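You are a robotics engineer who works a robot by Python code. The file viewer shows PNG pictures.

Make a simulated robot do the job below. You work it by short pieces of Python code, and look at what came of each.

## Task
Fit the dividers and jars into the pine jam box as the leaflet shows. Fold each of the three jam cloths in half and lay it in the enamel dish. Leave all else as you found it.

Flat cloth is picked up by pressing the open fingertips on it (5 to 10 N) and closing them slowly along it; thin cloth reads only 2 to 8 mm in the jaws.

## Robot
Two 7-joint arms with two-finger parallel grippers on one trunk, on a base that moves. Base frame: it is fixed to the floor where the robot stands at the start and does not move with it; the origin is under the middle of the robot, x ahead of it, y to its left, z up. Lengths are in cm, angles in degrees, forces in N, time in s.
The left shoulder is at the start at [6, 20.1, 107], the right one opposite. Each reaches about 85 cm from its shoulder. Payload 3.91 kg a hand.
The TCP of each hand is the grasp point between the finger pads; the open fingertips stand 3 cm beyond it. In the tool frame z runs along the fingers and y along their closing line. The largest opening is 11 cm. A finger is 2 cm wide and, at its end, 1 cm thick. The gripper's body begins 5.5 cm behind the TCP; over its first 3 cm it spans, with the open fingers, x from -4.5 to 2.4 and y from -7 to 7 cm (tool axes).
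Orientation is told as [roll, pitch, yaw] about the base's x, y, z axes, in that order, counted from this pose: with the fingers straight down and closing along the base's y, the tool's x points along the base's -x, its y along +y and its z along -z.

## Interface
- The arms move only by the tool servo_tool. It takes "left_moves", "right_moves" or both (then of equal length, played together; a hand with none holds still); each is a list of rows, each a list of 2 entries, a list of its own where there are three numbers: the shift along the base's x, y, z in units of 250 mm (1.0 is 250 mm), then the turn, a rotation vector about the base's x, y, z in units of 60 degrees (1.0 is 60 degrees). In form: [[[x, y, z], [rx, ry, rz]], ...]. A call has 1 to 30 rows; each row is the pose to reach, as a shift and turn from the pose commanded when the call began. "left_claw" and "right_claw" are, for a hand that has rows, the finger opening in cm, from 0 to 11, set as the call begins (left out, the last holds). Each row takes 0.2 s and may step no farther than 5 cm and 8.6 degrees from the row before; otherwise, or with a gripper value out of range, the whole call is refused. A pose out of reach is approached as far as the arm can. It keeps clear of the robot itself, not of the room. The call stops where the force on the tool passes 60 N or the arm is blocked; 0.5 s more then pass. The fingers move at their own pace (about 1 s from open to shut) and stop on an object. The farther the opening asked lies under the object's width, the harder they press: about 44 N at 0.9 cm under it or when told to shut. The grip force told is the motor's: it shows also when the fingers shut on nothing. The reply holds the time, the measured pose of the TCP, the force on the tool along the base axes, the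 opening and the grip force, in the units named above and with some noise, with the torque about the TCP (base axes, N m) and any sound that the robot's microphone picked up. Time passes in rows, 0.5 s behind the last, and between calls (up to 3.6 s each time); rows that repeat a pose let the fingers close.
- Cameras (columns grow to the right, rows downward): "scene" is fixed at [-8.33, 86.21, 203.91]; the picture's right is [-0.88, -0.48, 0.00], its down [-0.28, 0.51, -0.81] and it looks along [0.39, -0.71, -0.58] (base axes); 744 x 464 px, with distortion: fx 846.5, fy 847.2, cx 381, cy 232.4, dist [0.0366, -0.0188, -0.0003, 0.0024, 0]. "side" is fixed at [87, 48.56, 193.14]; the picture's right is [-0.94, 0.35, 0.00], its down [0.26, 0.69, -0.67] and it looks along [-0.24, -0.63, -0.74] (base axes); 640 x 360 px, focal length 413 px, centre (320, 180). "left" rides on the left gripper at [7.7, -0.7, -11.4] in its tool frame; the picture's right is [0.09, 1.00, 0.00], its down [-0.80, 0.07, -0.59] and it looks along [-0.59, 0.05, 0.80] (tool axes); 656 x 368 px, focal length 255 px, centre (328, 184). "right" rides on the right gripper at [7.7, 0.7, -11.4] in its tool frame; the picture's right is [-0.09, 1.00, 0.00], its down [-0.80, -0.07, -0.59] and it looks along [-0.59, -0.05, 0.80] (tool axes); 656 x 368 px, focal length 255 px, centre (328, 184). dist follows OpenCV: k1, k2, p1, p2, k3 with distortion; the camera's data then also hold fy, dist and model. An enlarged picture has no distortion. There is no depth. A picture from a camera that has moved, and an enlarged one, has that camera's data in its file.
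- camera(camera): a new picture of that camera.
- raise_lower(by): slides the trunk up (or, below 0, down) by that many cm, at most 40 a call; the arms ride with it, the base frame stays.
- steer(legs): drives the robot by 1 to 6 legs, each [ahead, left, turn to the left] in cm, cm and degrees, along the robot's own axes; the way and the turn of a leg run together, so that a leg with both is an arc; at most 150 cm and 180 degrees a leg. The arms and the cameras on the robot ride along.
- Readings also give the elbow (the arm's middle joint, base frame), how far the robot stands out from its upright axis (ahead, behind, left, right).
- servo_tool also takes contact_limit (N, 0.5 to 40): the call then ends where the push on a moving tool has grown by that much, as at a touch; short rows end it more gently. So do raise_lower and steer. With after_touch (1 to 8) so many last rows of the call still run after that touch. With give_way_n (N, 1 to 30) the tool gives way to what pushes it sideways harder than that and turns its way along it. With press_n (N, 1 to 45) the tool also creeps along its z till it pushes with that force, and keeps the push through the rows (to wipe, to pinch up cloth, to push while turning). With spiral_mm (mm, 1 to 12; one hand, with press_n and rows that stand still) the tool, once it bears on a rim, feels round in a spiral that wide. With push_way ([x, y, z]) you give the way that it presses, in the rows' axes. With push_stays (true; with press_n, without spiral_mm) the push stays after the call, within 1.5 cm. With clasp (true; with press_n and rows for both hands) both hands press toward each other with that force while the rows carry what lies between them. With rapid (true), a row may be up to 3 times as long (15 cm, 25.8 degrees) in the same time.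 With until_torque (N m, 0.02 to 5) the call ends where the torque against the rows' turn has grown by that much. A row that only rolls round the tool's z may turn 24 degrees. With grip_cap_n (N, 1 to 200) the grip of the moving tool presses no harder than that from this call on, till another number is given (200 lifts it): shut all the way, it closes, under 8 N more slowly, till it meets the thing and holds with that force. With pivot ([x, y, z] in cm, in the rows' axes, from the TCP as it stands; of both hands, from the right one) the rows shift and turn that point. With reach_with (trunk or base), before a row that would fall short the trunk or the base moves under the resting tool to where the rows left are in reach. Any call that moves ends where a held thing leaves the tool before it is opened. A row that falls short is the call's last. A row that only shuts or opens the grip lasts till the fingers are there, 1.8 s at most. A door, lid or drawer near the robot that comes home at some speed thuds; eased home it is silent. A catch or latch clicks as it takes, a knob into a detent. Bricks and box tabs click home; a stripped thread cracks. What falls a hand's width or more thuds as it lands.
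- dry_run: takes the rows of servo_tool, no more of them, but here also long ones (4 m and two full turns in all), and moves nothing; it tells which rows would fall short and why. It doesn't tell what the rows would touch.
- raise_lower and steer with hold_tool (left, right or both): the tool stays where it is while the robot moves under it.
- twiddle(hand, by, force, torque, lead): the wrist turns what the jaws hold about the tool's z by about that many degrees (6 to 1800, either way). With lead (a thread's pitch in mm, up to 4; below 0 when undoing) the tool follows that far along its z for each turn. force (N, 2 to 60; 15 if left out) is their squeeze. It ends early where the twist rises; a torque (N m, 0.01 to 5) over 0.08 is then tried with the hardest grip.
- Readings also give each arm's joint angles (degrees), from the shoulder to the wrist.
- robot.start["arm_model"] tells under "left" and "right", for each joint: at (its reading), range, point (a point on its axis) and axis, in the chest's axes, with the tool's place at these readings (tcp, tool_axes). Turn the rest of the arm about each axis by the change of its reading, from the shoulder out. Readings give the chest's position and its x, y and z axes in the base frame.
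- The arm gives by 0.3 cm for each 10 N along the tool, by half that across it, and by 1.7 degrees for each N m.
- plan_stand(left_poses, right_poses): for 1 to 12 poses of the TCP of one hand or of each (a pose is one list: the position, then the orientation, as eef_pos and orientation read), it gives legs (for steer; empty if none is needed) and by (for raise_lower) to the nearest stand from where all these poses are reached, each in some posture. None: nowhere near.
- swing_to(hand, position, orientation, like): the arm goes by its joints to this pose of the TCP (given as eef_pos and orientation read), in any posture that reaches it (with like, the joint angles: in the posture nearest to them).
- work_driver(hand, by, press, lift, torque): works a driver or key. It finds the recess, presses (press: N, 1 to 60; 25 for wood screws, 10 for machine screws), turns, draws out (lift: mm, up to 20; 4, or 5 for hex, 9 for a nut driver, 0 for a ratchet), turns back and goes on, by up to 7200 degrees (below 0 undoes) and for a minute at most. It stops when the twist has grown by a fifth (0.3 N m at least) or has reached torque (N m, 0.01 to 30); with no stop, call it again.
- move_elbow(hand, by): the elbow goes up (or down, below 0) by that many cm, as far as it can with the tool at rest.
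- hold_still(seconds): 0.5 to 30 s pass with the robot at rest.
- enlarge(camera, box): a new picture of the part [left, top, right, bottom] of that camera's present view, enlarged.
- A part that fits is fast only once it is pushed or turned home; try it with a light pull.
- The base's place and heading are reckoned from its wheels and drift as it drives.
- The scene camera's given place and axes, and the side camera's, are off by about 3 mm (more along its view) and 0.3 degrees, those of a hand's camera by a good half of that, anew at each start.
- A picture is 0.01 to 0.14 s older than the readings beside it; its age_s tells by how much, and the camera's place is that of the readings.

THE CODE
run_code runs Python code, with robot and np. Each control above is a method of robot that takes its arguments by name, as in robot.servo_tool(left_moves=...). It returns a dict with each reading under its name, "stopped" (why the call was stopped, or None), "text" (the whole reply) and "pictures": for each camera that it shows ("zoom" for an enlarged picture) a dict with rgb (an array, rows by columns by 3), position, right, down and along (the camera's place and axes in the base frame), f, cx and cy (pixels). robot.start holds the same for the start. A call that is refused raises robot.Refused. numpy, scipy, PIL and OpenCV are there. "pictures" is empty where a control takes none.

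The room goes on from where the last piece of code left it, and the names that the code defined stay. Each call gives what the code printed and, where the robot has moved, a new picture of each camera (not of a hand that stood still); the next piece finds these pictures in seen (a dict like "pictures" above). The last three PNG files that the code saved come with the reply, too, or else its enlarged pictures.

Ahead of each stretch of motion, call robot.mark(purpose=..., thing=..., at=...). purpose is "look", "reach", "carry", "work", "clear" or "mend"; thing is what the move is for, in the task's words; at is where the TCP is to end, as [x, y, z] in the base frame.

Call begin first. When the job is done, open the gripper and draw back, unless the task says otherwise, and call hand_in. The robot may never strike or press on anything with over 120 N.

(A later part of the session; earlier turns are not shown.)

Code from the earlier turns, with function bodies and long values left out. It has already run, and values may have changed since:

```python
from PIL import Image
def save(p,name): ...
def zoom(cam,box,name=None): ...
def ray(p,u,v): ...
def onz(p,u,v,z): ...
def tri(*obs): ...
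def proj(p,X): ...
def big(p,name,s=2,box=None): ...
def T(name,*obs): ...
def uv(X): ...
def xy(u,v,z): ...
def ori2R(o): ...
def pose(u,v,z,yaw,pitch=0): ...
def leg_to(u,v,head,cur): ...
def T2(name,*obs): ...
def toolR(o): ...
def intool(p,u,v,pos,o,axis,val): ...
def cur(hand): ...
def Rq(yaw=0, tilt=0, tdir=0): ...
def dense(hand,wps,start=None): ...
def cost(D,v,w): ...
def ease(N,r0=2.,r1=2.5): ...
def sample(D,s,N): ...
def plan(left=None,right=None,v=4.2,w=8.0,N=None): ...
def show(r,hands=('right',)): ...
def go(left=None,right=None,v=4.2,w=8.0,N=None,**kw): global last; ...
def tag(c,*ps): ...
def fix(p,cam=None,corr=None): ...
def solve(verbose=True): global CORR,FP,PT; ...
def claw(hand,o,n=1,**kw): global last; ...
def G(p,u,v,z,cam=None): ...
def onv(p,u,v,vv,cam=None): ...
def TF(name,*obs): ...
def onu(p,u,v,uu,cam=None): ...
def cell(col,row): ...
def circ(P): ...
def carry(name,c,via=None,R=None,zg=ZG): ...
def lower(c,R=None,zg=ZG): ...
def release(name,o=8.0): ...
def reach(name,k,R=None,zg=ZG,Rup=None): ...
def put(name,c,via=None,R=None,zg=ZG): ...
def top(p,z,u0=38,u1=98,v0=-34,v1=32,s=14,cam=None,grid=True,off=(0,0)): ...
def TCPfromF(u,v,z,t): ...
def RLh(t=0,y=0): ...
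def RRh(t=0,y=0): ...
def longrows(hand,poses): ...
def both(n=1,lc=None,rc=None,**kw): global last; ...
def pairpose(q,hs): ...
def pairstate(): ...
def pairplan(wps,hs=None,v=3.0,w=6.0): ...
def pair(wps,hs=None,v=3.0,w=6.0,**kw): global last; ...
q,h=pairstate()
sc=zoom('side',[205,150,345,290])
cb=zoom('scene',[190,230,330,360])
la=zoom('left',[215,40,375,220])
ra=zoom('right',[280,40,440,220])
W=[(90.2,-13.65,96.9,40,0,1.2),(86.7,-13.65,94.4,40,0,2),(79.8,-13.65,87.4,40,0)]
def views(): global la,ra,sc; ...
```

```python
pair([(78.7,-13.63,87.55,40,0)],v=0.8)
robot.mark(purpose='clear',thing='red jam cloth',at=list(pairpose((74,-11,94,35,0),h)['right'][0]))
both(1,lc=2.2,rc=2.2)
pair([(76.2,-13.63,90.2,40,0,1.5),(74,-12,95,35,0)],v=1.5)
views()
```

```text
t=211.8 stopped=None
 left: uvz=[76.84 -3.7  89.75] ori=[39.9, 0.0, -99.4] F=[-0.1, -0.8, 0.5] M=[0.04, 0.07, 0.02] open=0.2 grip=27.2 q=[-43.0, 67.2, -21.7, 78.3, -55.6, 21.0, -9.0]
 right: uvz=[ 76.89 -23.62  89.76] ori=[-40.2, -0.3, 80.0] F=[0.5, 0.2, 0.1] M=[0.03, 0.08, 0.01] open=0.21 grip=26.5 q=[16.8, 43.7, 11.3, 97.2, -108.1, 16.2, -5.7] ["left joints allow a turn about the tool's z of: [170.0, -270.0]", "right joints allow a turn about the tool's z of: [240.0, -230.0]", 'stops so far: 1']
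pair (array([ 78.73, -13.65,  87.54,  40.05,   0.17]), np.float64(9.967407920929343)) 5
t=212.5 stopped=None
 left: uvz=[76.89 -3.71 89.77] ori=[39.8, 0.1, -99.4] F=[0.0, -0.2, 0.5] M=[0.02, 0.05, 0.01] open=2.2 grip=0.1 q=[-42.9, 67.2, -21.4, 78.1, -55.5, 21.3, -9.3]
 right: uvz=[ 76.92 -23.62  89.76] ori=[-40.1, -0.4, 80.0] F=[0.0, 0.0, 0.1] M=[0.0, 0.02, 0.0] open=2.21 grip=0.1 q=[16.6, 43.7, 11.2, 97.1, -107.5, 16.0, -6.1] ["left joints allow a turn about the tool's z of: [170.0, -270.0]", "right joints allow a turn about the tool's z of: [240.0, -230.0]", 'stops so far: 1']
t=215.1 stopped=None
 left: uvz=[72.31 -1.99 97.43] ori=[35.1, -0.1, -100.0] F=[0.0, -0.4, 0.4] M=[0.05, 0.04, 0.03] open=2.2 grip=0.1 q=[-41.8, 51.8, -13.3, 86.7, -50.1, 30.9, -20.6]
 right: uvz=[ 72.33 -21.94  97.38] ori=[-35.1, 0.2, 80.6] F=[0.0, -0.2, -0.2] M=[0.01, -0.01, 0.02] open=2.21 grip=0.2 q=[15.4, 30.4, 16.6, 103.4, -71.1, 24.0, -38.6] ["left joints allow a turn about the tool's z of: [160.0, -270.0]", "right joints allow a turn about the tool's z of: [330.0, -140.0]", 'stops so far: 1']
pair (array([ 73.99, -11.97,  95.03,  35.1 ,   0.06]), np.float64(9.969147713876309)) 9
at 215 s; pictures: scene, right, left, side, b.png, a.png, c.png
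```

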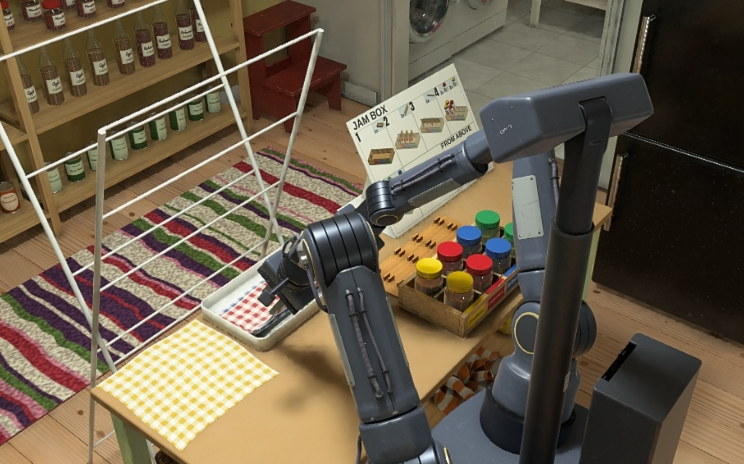

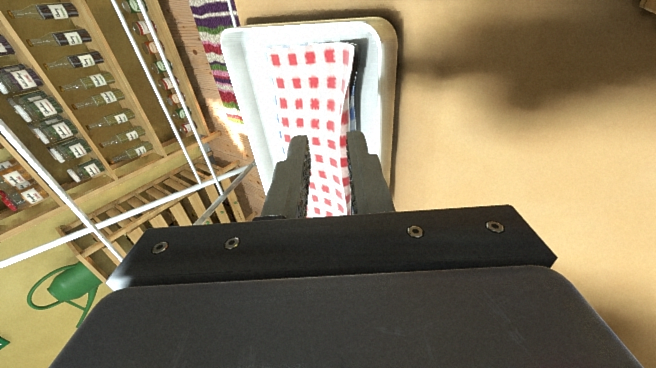

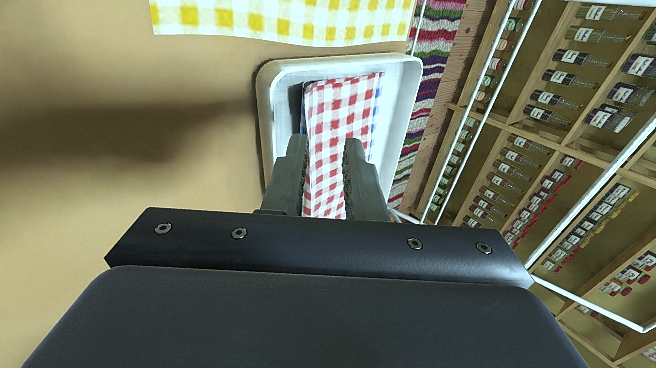

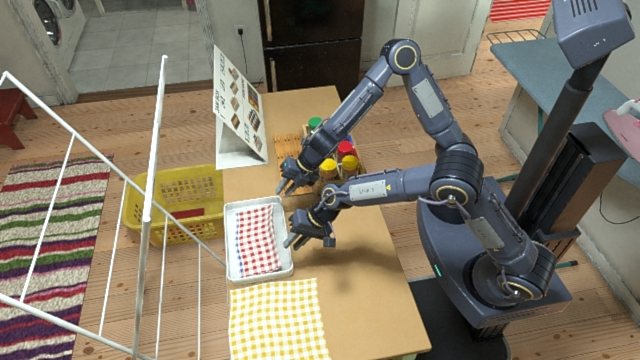

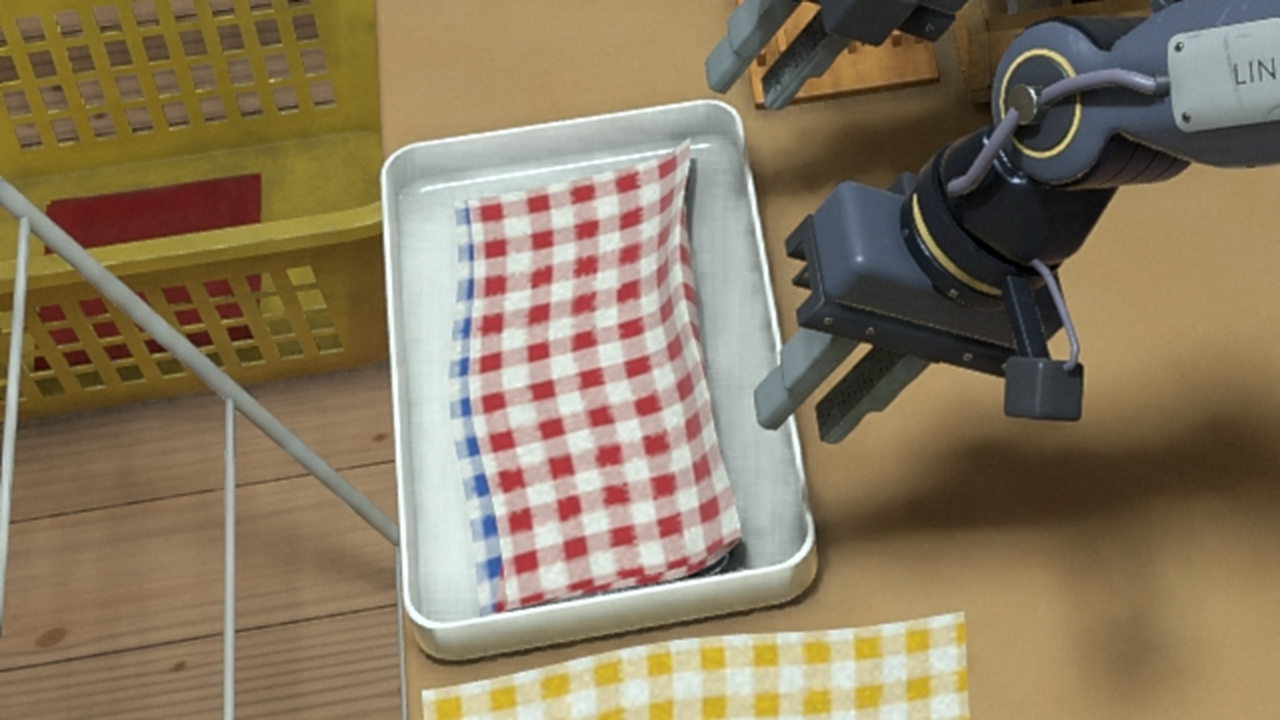

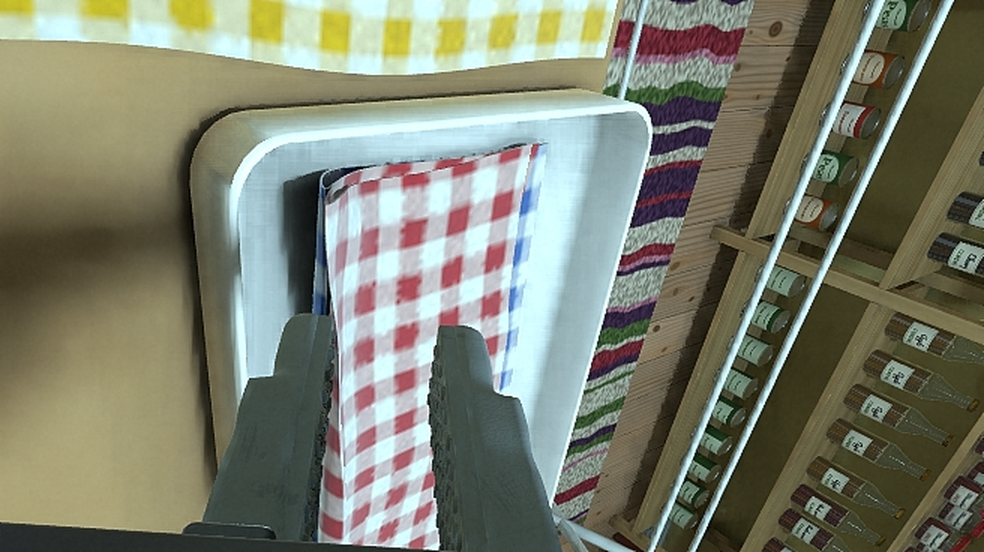

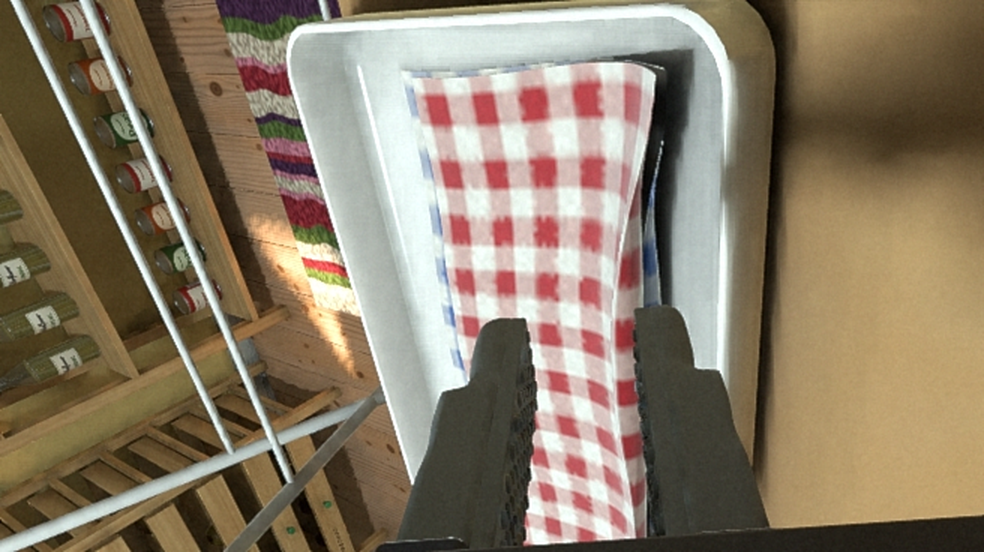

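```python
k=2/1.5
TF('red fold R',(sc,690,140),(ra,655*k,72*k)); TF('red fold L',(sc,741,538),(la,327*k,197*k))
W=[(80.05,14.65,92,3,-0.3,3.5),(80.05,14.65,84.8,0,-0.3)]
d=robot.dry_run(**pairplan(W,9.95,v=3.0))['text']; print(d)
if 'every row' in d:
    robot.mark(purpose='reach',thing='yellow jam cloth',at=list(pairpose(W[-1],9.95)['right'][0]))
    pair(W,9.95,v=3.0,left_claw=5.0,right_claw=5.0)
    SL=robot.camera(camera='left')['pictures']['left']; SR=robot.camera(camera='right')['pictures']['right']; tag('left',SL); tag('right',SR)
    Image.fromarray(np.hstack([top(SL,84.3,63,97,18,32,18),top(SR,84.3,63,97,-3,11,18)])).save('a.png')
```

```text
red fold R [ 77.04 -26.07  86.55] [0.09 0.09]
red fold L [77.31 -1.24 87.01] [0.1 0.1]
every row is in reach
t=219.1 stopped=None
 left: uvz=[80.12 24.51 87.63] ori=[0.3, 0.0, -99.8] F=[-0.1, -0.2, 0.4] M=[0.01, -0.01, 0.0] open=5.0 grip=0.1 q=[3.0, 65.5, 5.8, 48.2, -27.5, 68.1, -80.6]
 right: uvz=[79.96  4.65 87.65] ori=[-0.3, 0.1, 80.1] F=[-0.1, -0.2, 0.1] M=[0.02, -0.02, 0.01] open=5.01 grip=0.0 q=[-13.2, 82.8, 25.8, 29.9, -45.7, 79.6, -57.9] ["left joints allow a turn about the tool's z of: [100.0, -280.0]", "right joints allow a turn about the tool's z of: [240.0, -110.0]", 'stops so far: 1']
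pair (array([80.05, 14.58, 84.74,  0.3 , -0.45]), np.float64(9.932963094341034)) 14
at 219 s; pictures: scene, right, left, side, a.png
```

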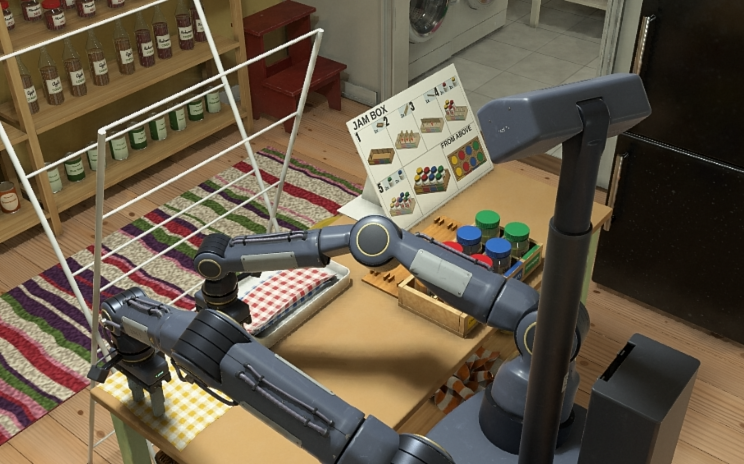

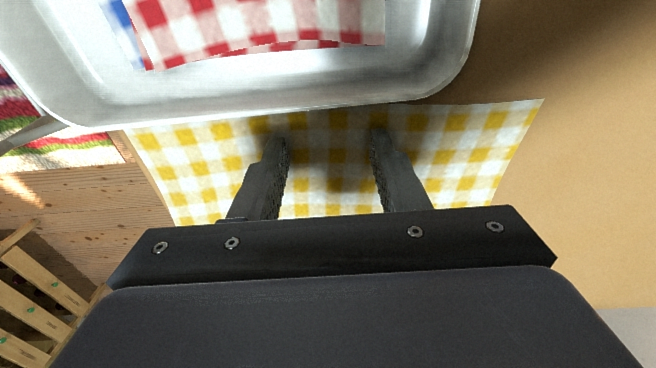

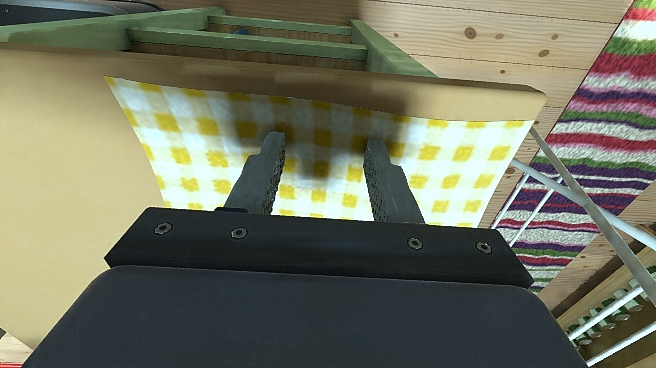

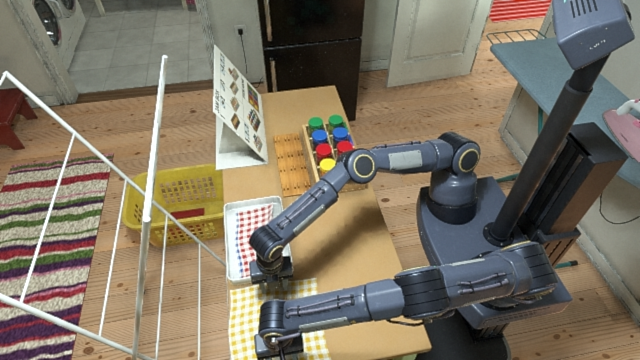

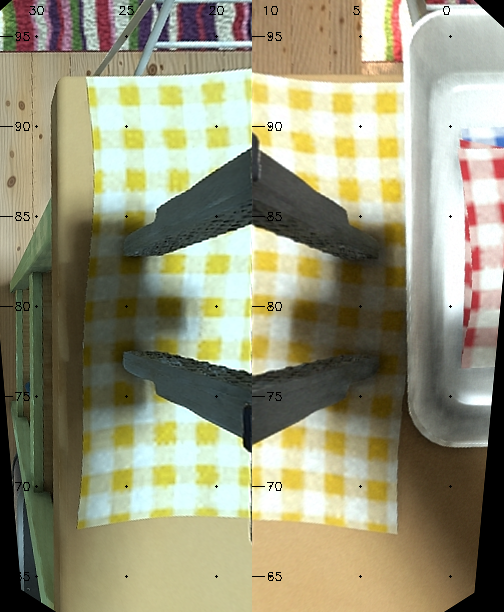

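```python
robot.mark(purpose='work',thing='yellow jam cloth',at=list(xy(79.96,4.65,87.15)))
both(6,press_n=7)
both(9,lc=0,rc=0,press_n=7,grip_cap_n=25)
ra=zoom('right',[120,60,540,220]); big(ra,'a.png',1.5)
la=zoom('left',[110,60,530,220]); big(la,'c.png',1.5)
q,h=pairstate()
W=[(q[0],q[1],100.5,22,q[4],3.5),(89,-13.75,100.6,40,0)]
print(robot.dry_run(**pairplan(W))['text'])
```

```text
t=220.5 stopped=None
 left: uvz=[80.17 24.52 87.14] ori=[0.2, 0.0, -99.8] F=[-0.7, -1.3, 8.2] M=[0.07, 0.14, 0.02] open=4.98 grip=0.0 q=[3.1, 66.4, 5.8, 47.4, -27.5, 68.1, -80.8]
 right: uvz=[79.99  4.7  87.14] ori=[0.0, 0.2, 80.0] F=[0.4, 1.4, 7.5] M=[0.0, 0.03, -0.01] open=5.0 grip=0.0 q=[-13.4, 84.1, 25.6, 28.1, -45.6, 80.1, -58.5] ["left joints allow a turn about the tool's z of: [100.0, -280.0]", "right joints allow a turn about the tool's z of: [240.0, -110.0]", 'stops so far: 1']
t=224.8 stopped=None
 left: uvz=[80.2  24.48 87.13] ori=[0.3, 0.3, -100.0] F=[0.3, -0.3, 8.2] M=[0.03, -0.04, -0.02] open=0.2 grip=27.0 q=[3.0, 66.4, 5.6, 47.6, -27.7, 67.9, -80.7]
 right: uvz=[80.    4.68 87.14] ori=[-0.1, 0.1, 79.8] F=[-0.3, 1.5, 5.3] M=[0.03, 0.03, 0.0] open=0.21 grip=27.2 q=[-13.3, 83.9, 25.5, 28.5, -45.4, 79.9, -58.2] ["left joints allow a turn about the tool's z of: [100.0, -280.0]", "right joints allow a turn about the tool's z of: [240.0, -110.0]", 'stops so far: 1']
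every row is in reach
at 225 s; pictures: scene, right, left, side, a.png, c.png
```

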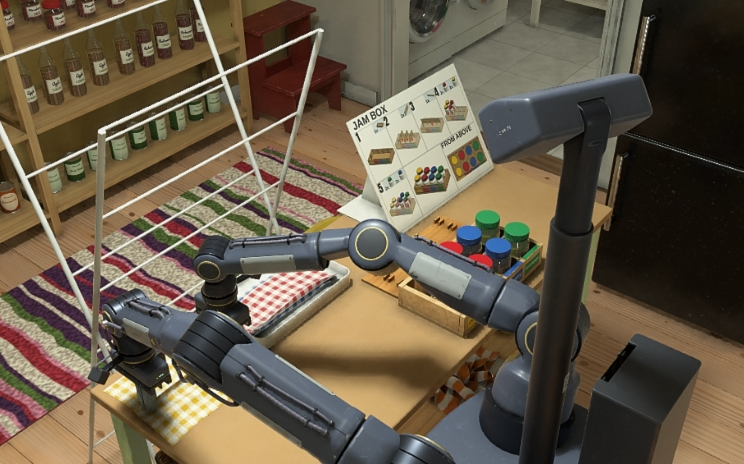

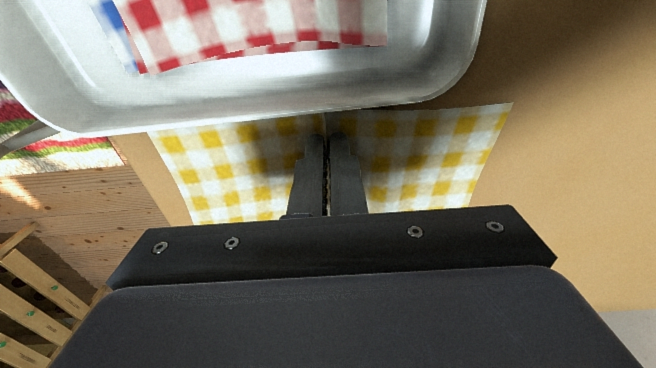

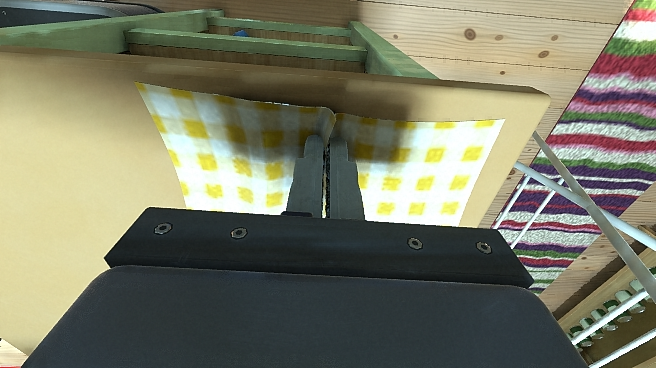

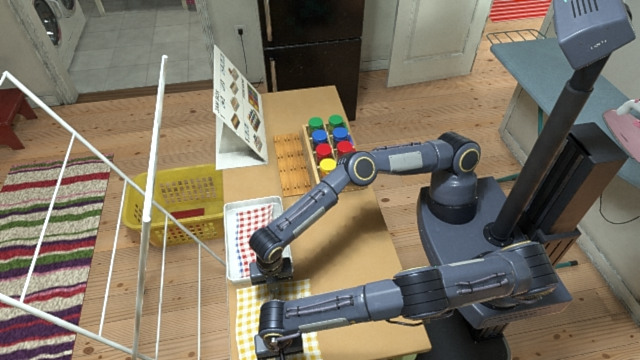

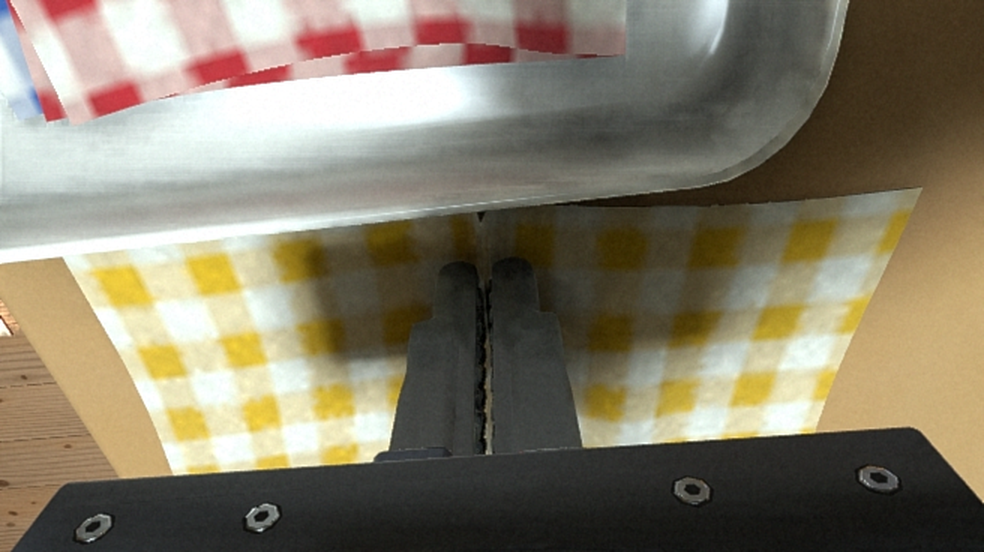

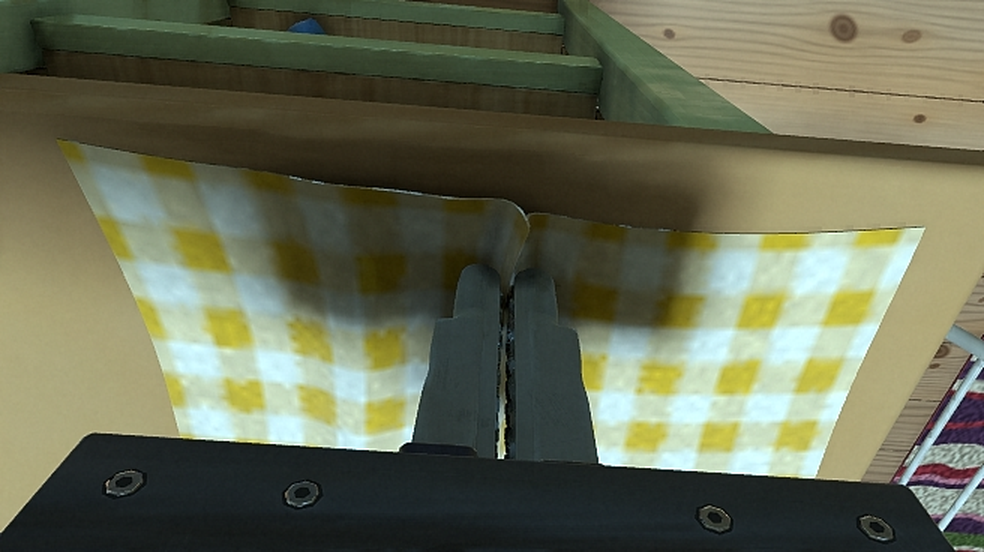

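```python
W=[(q[0],q[1],101.6,24,q[4],3.0),(89,-13.75,100.6,40,0)]
d=robot.dry_run(**pairplan(W,v=2.7))['text']; print(d)
if 'every row' in d:
    robot.mark(purpose='work',thing='yellow jam cloth',at=list(pairpose(W[-1],h)['right'][0]))
    pair(W,v=2.7)
    sc=zoom('side',[205,150,345,290]); big(sc,'b.png',2); tag('side',sc)
    cb=zoom('scene',[190,230,330,360]); big(cb,'c.png',2); tag('scene',cb)
    la=zoom('left',[215,40,375,220]); tag('left',la)
    ra=zoom('right',[280,40,440,220]); tag('right',ra)
    Image.fromarray(np.hstack([la['rgb'],ra['rgb']]).astype(np.uint8)).save('a.png')
```

```text
every row is in reach
t=229.9 stopped=None
 left: uvz=[ 87.04  -3.76 102.44] ori=[39.9, -0.3, -99.9] F=[0.0, -0.6, 0.4] M=[0.03, 0.07, 0.01] open=0.2 grip=27.1 q=[-29.9, 67.7, -3.4, 44.0, -42.4, 46.3, -44.6]
 right: uvz=[ 87.09 -23.63 102.47] ori=[-39.8, 0.1, 80.3] F=[0.2, 0.1, 0.1] M=[0.04, 0.05, 0.03] open=0.2 grip=26.6 q=[15.0, 46.5, 23.9, 66.8, -55.6, 36.4, -64.7] ["left joints allow a turn about the tool's z of: [130.0, -240.0]", "right joints allow a turn about the tool's z of: [300.0, -110.0]", 'stops so far: 1']
pair (array([ 88.92, -13.71, 100.23,  39.85,   0.13]), np.float64(9.930810054560062)) 20
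at 230 s; pictures: scene, right, left, side, b.png, c.png, a.png
```

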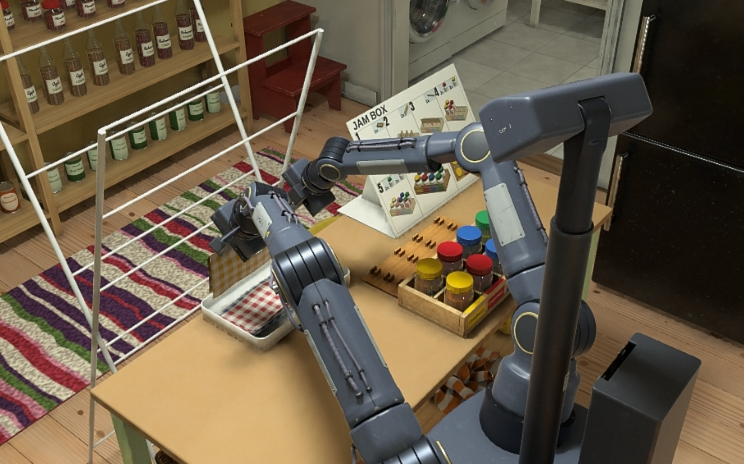

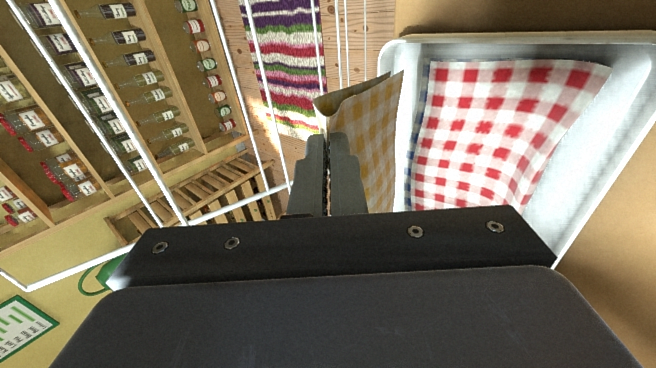

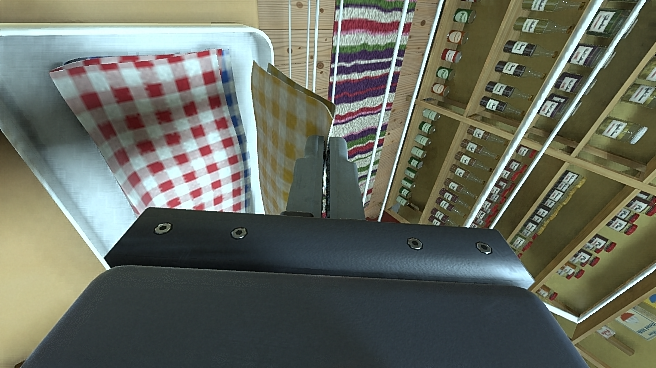

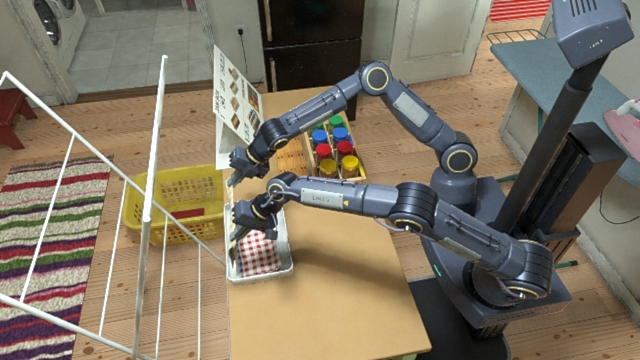

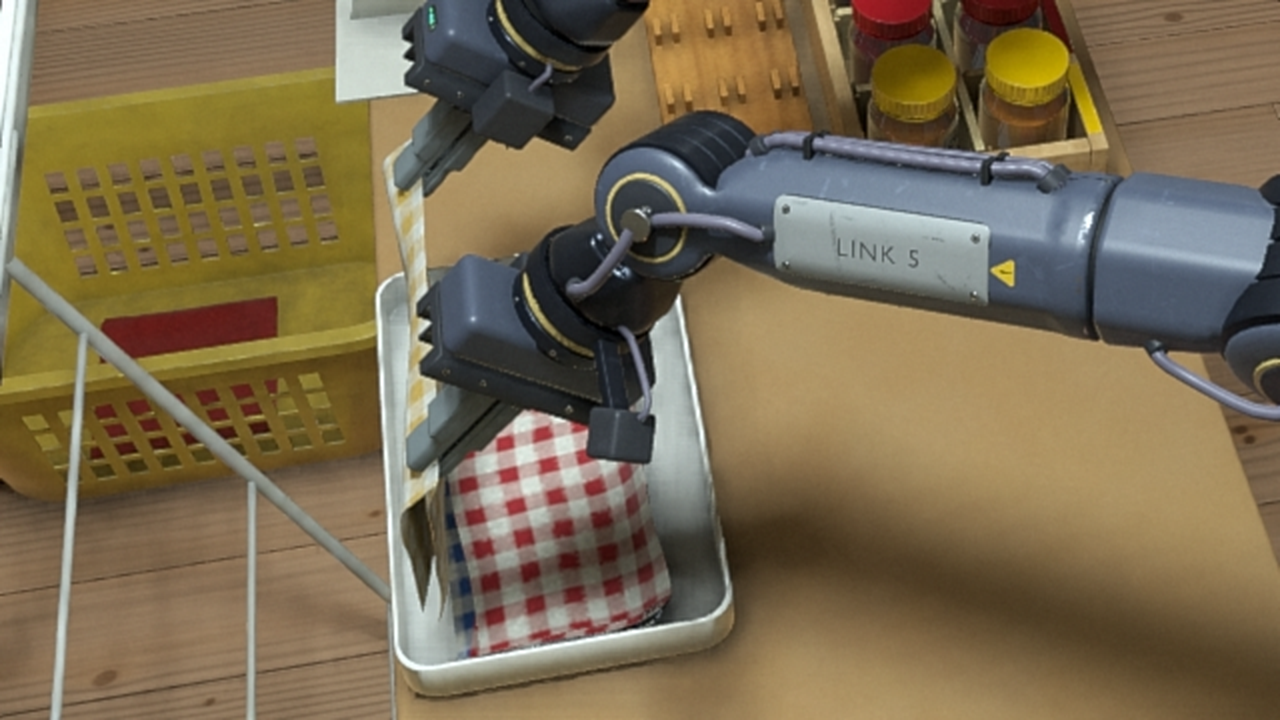

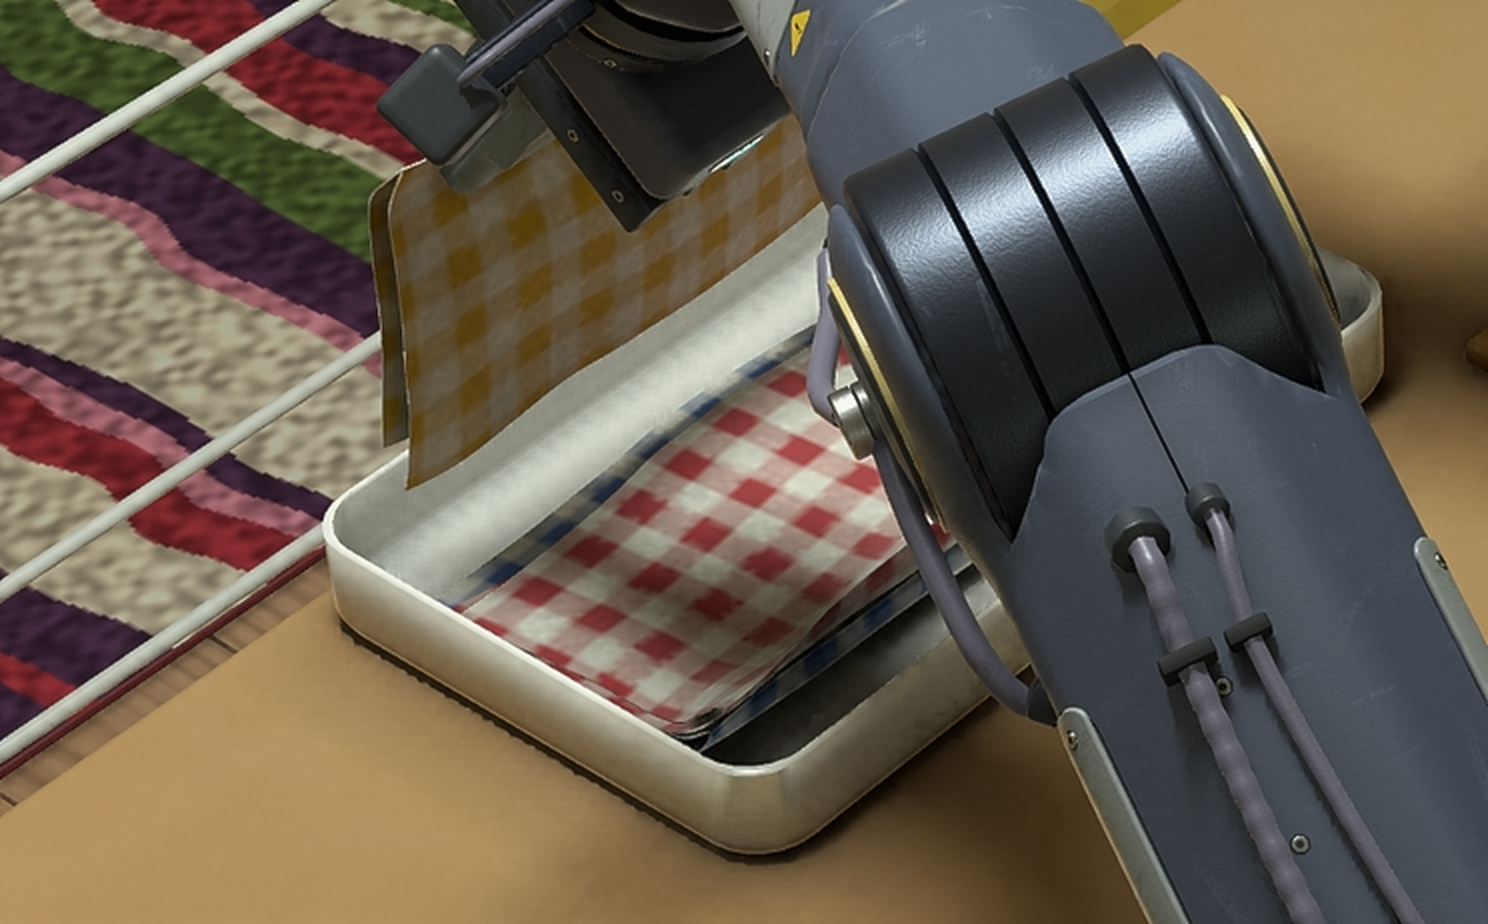

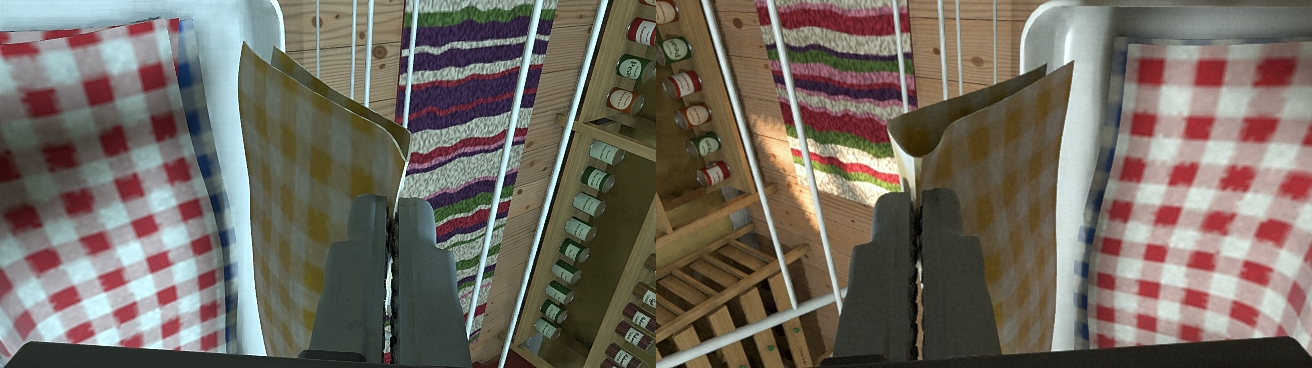

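```python
W=[(90.4,-13.75,96.7,40,0,1.2),(86.9,-13.75,94.3,40,0,2),(79.5,-13.75,87.95,40,0)]
robot.mark(purpose='carry',thing='yellow jam cloth',at=list(pairpose(W[-1],h)['right'][0]))
pair(W,v=1.1)
views()
```

```text
t=234.2 stopped=None
 left: uvz=[77.67 -3.86 90.17] ori=[40.0, 0.2, -99.4] F=[0.1, -0.7, 0.7] M=[0.01, 0.11, 0.0] open=0.2 grip=27.0 q=[-42.7, 67.6, -21.9, 76.1, -52.1, 21.8, -13.0]
 right: uvz=[ 77.71 -23.72  90.2 ] ori=[-40.1, -0.3, 80.4] F=[0.8, 0.1, 0.3] M=[0.05, 0.12, 0.04] open=0.2 grip=27.0 q=[5.0, 43.4, -4.8, 95.2, -102.8, 7.3, -4.0] ["left joints allow a turn about the tool's z of: [170.0, -270.0]", "right joints allow a turn about the tool's z of: [240.0, -230.0]", 'stops so far: 1']
pair (array([ 79.55, -13.77,  87.97,  40.05,   0.12]), np.float64(9.930241115233104)) 19
at 234 s; pictures: scene, right, left, side, b.png, a.png, c.png
```

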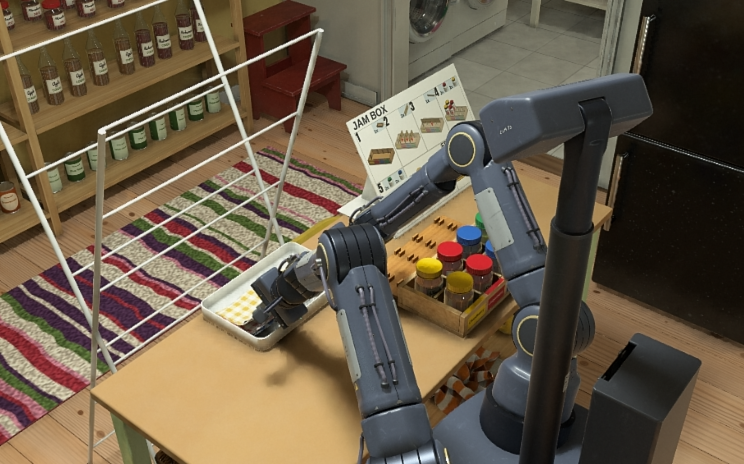

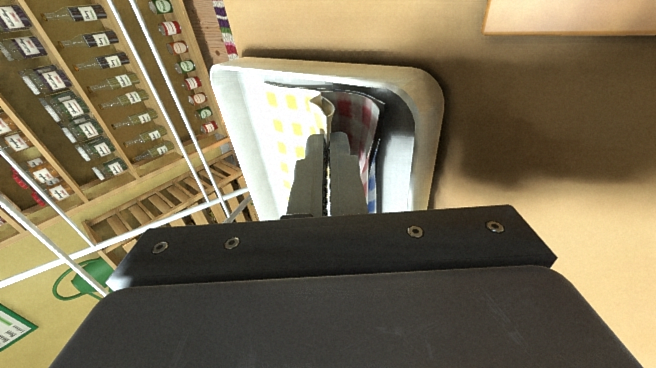

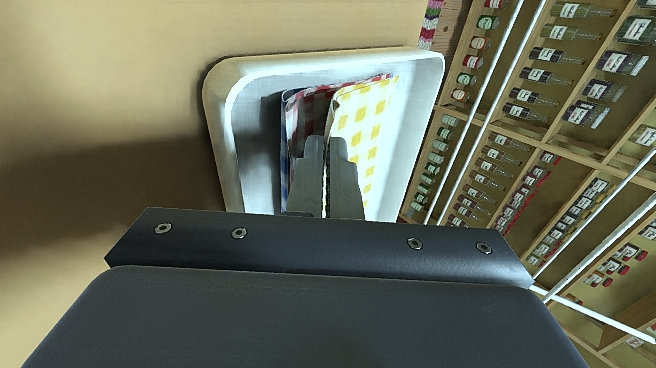

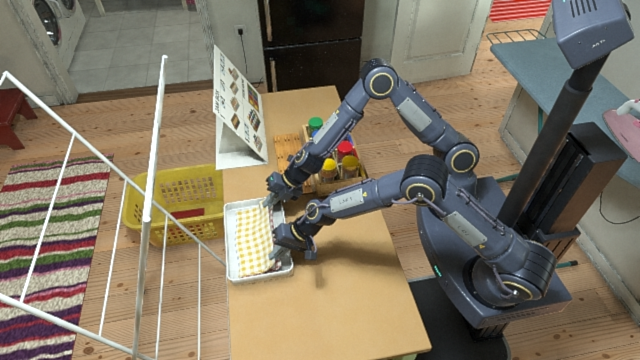

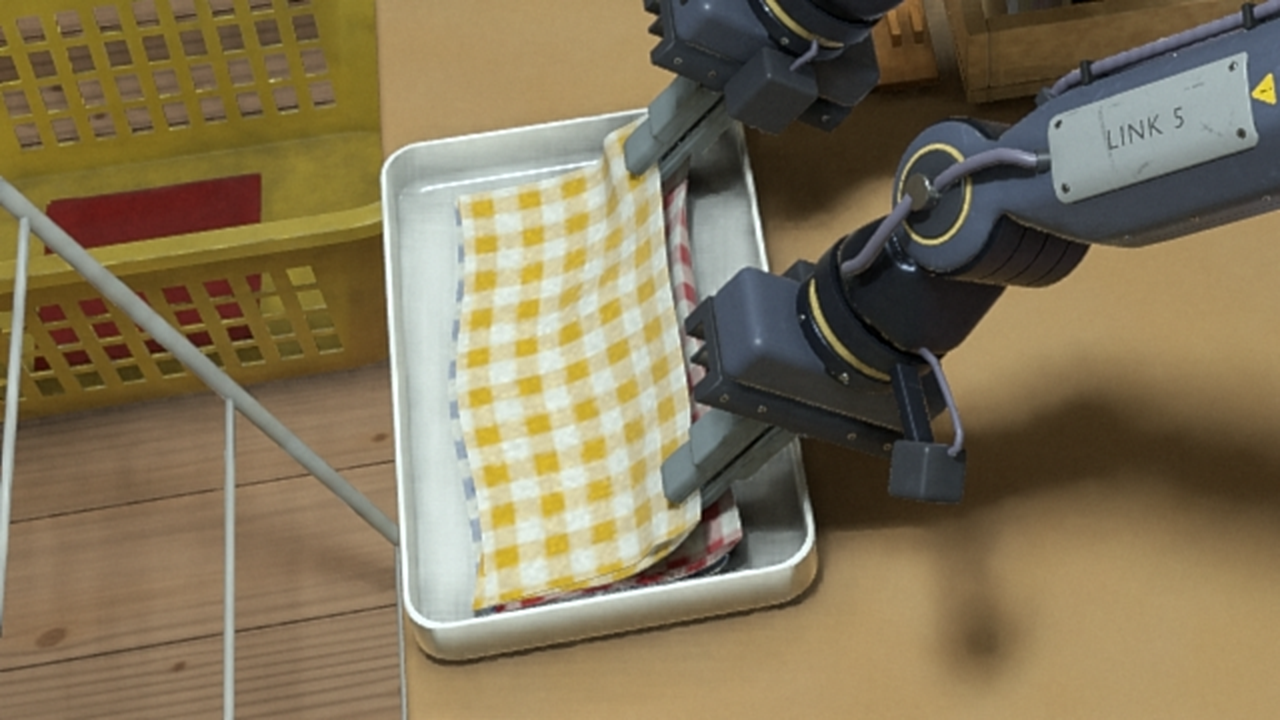

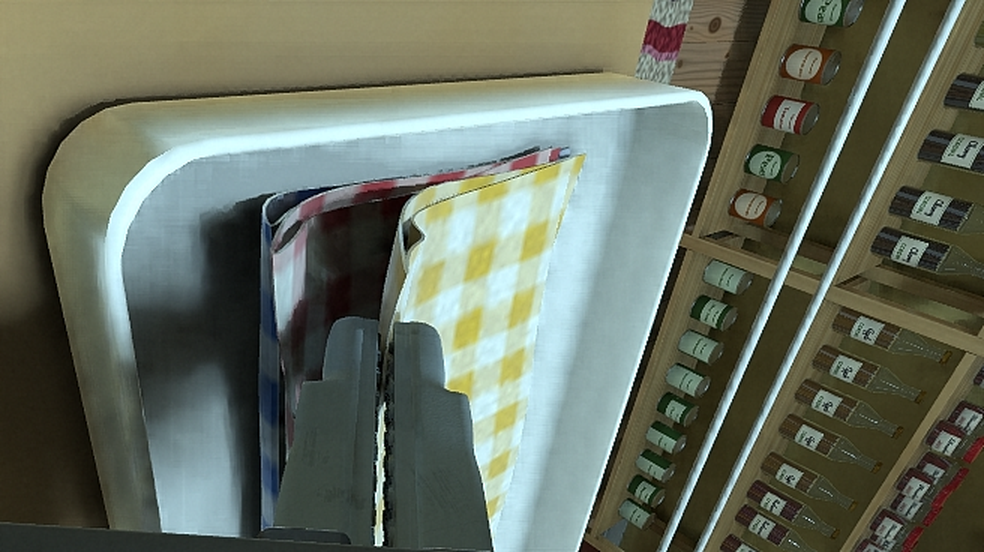

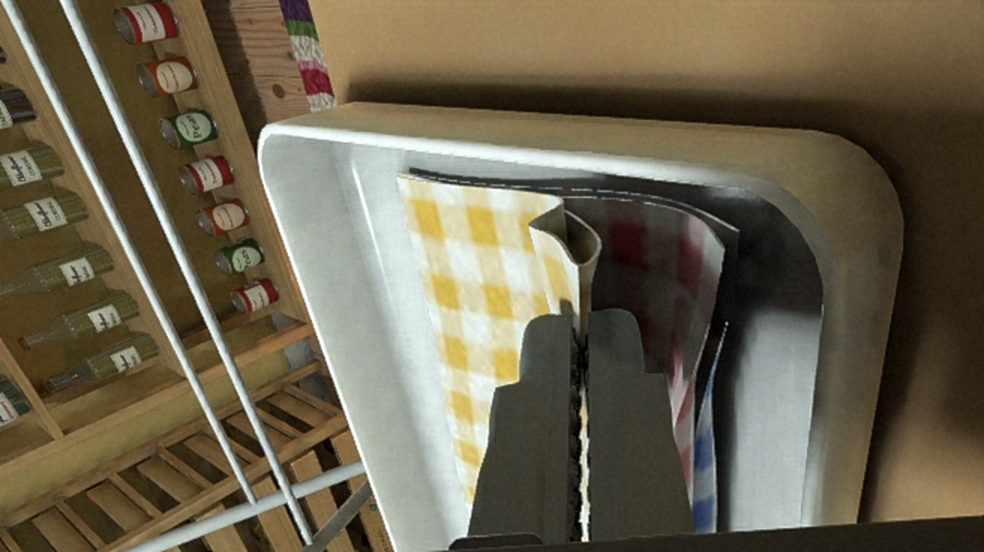

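```python
W=[(76.7,-13.75,90.6,40,0,1.5),(70,-12,100,28,0)]
robot.mark(purpose='clear',thing='yellow jam cloth',at=list(pairpose(W[-1],h)['right'][0]))
both(1,lc=2.2,rc=2.2)
pair(W,v=1.7)
views()
```

```text
t=235.3 stopped=None
 left: uvz=[77.61 -3.84 90.19] ori=[39.9, 0.2, -99.4] F=[0.1, -0.1, 0.5] M=[0.01, 0.07, 0.0] open=2.18 grip=0.0 q=[-42.8, 67.5, -21.8, 76.2, -52.1, 22.0, -13.1]
 right: uvz=[ 77.65 -23.73  90.22] ori=[-40.3, 0.1, 80.4] F=[0.6, -0.1, -0.1] M=[0.01, 0.06, 0.0] open=2.2 grip=0.1 q=[6.1, 43.3, -3.2, 95.5, -105.4, 8.5, -2.2] ["left joints allow a turn about the tool's z of: [170.0, -270.0]", "right joints allow a turn about the tool's z of: [240.0, -230.0]", 'stops so far: 1']
t=238.2 stopped=None
 left: uvz=[ 68.61  -1.98 102.63] ori=[28.0, 0.0, -99.9] F=[-0.2, -0.4, 0.6] M=[0.05, 0.02, 0.02] open=2.18 grip=0.0 q=[-40.8, 44.0, -6.9, 86.3, -39.8, 43.8, -31.6]
 right: uvz=[ 68.62 -21.89 102.49] ori=[-27.8, -0.3, 80.2] F=[0.1, -0.3, 0.1] M=[0.02, 0.02, 0.01] open=2.2 grip=0.1 q=[14.4, 21.7, 18.7, 102.9, -46.5, 35.9, -59.2] ["left joints allow a turn about the tool's z of: [150.0, -270.0]", "right joints allow a turn about the tool's z of: [320.0, -120.0]", 'stops so far: 1']
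pair (array([ 69.97, -11.93, 100.  ,  27.9 ,  -0.01]), np.float64(9.949250724720747)) 12
at 238 s; pictures: scene, right, left, side, b.png, a.png, c.png
```

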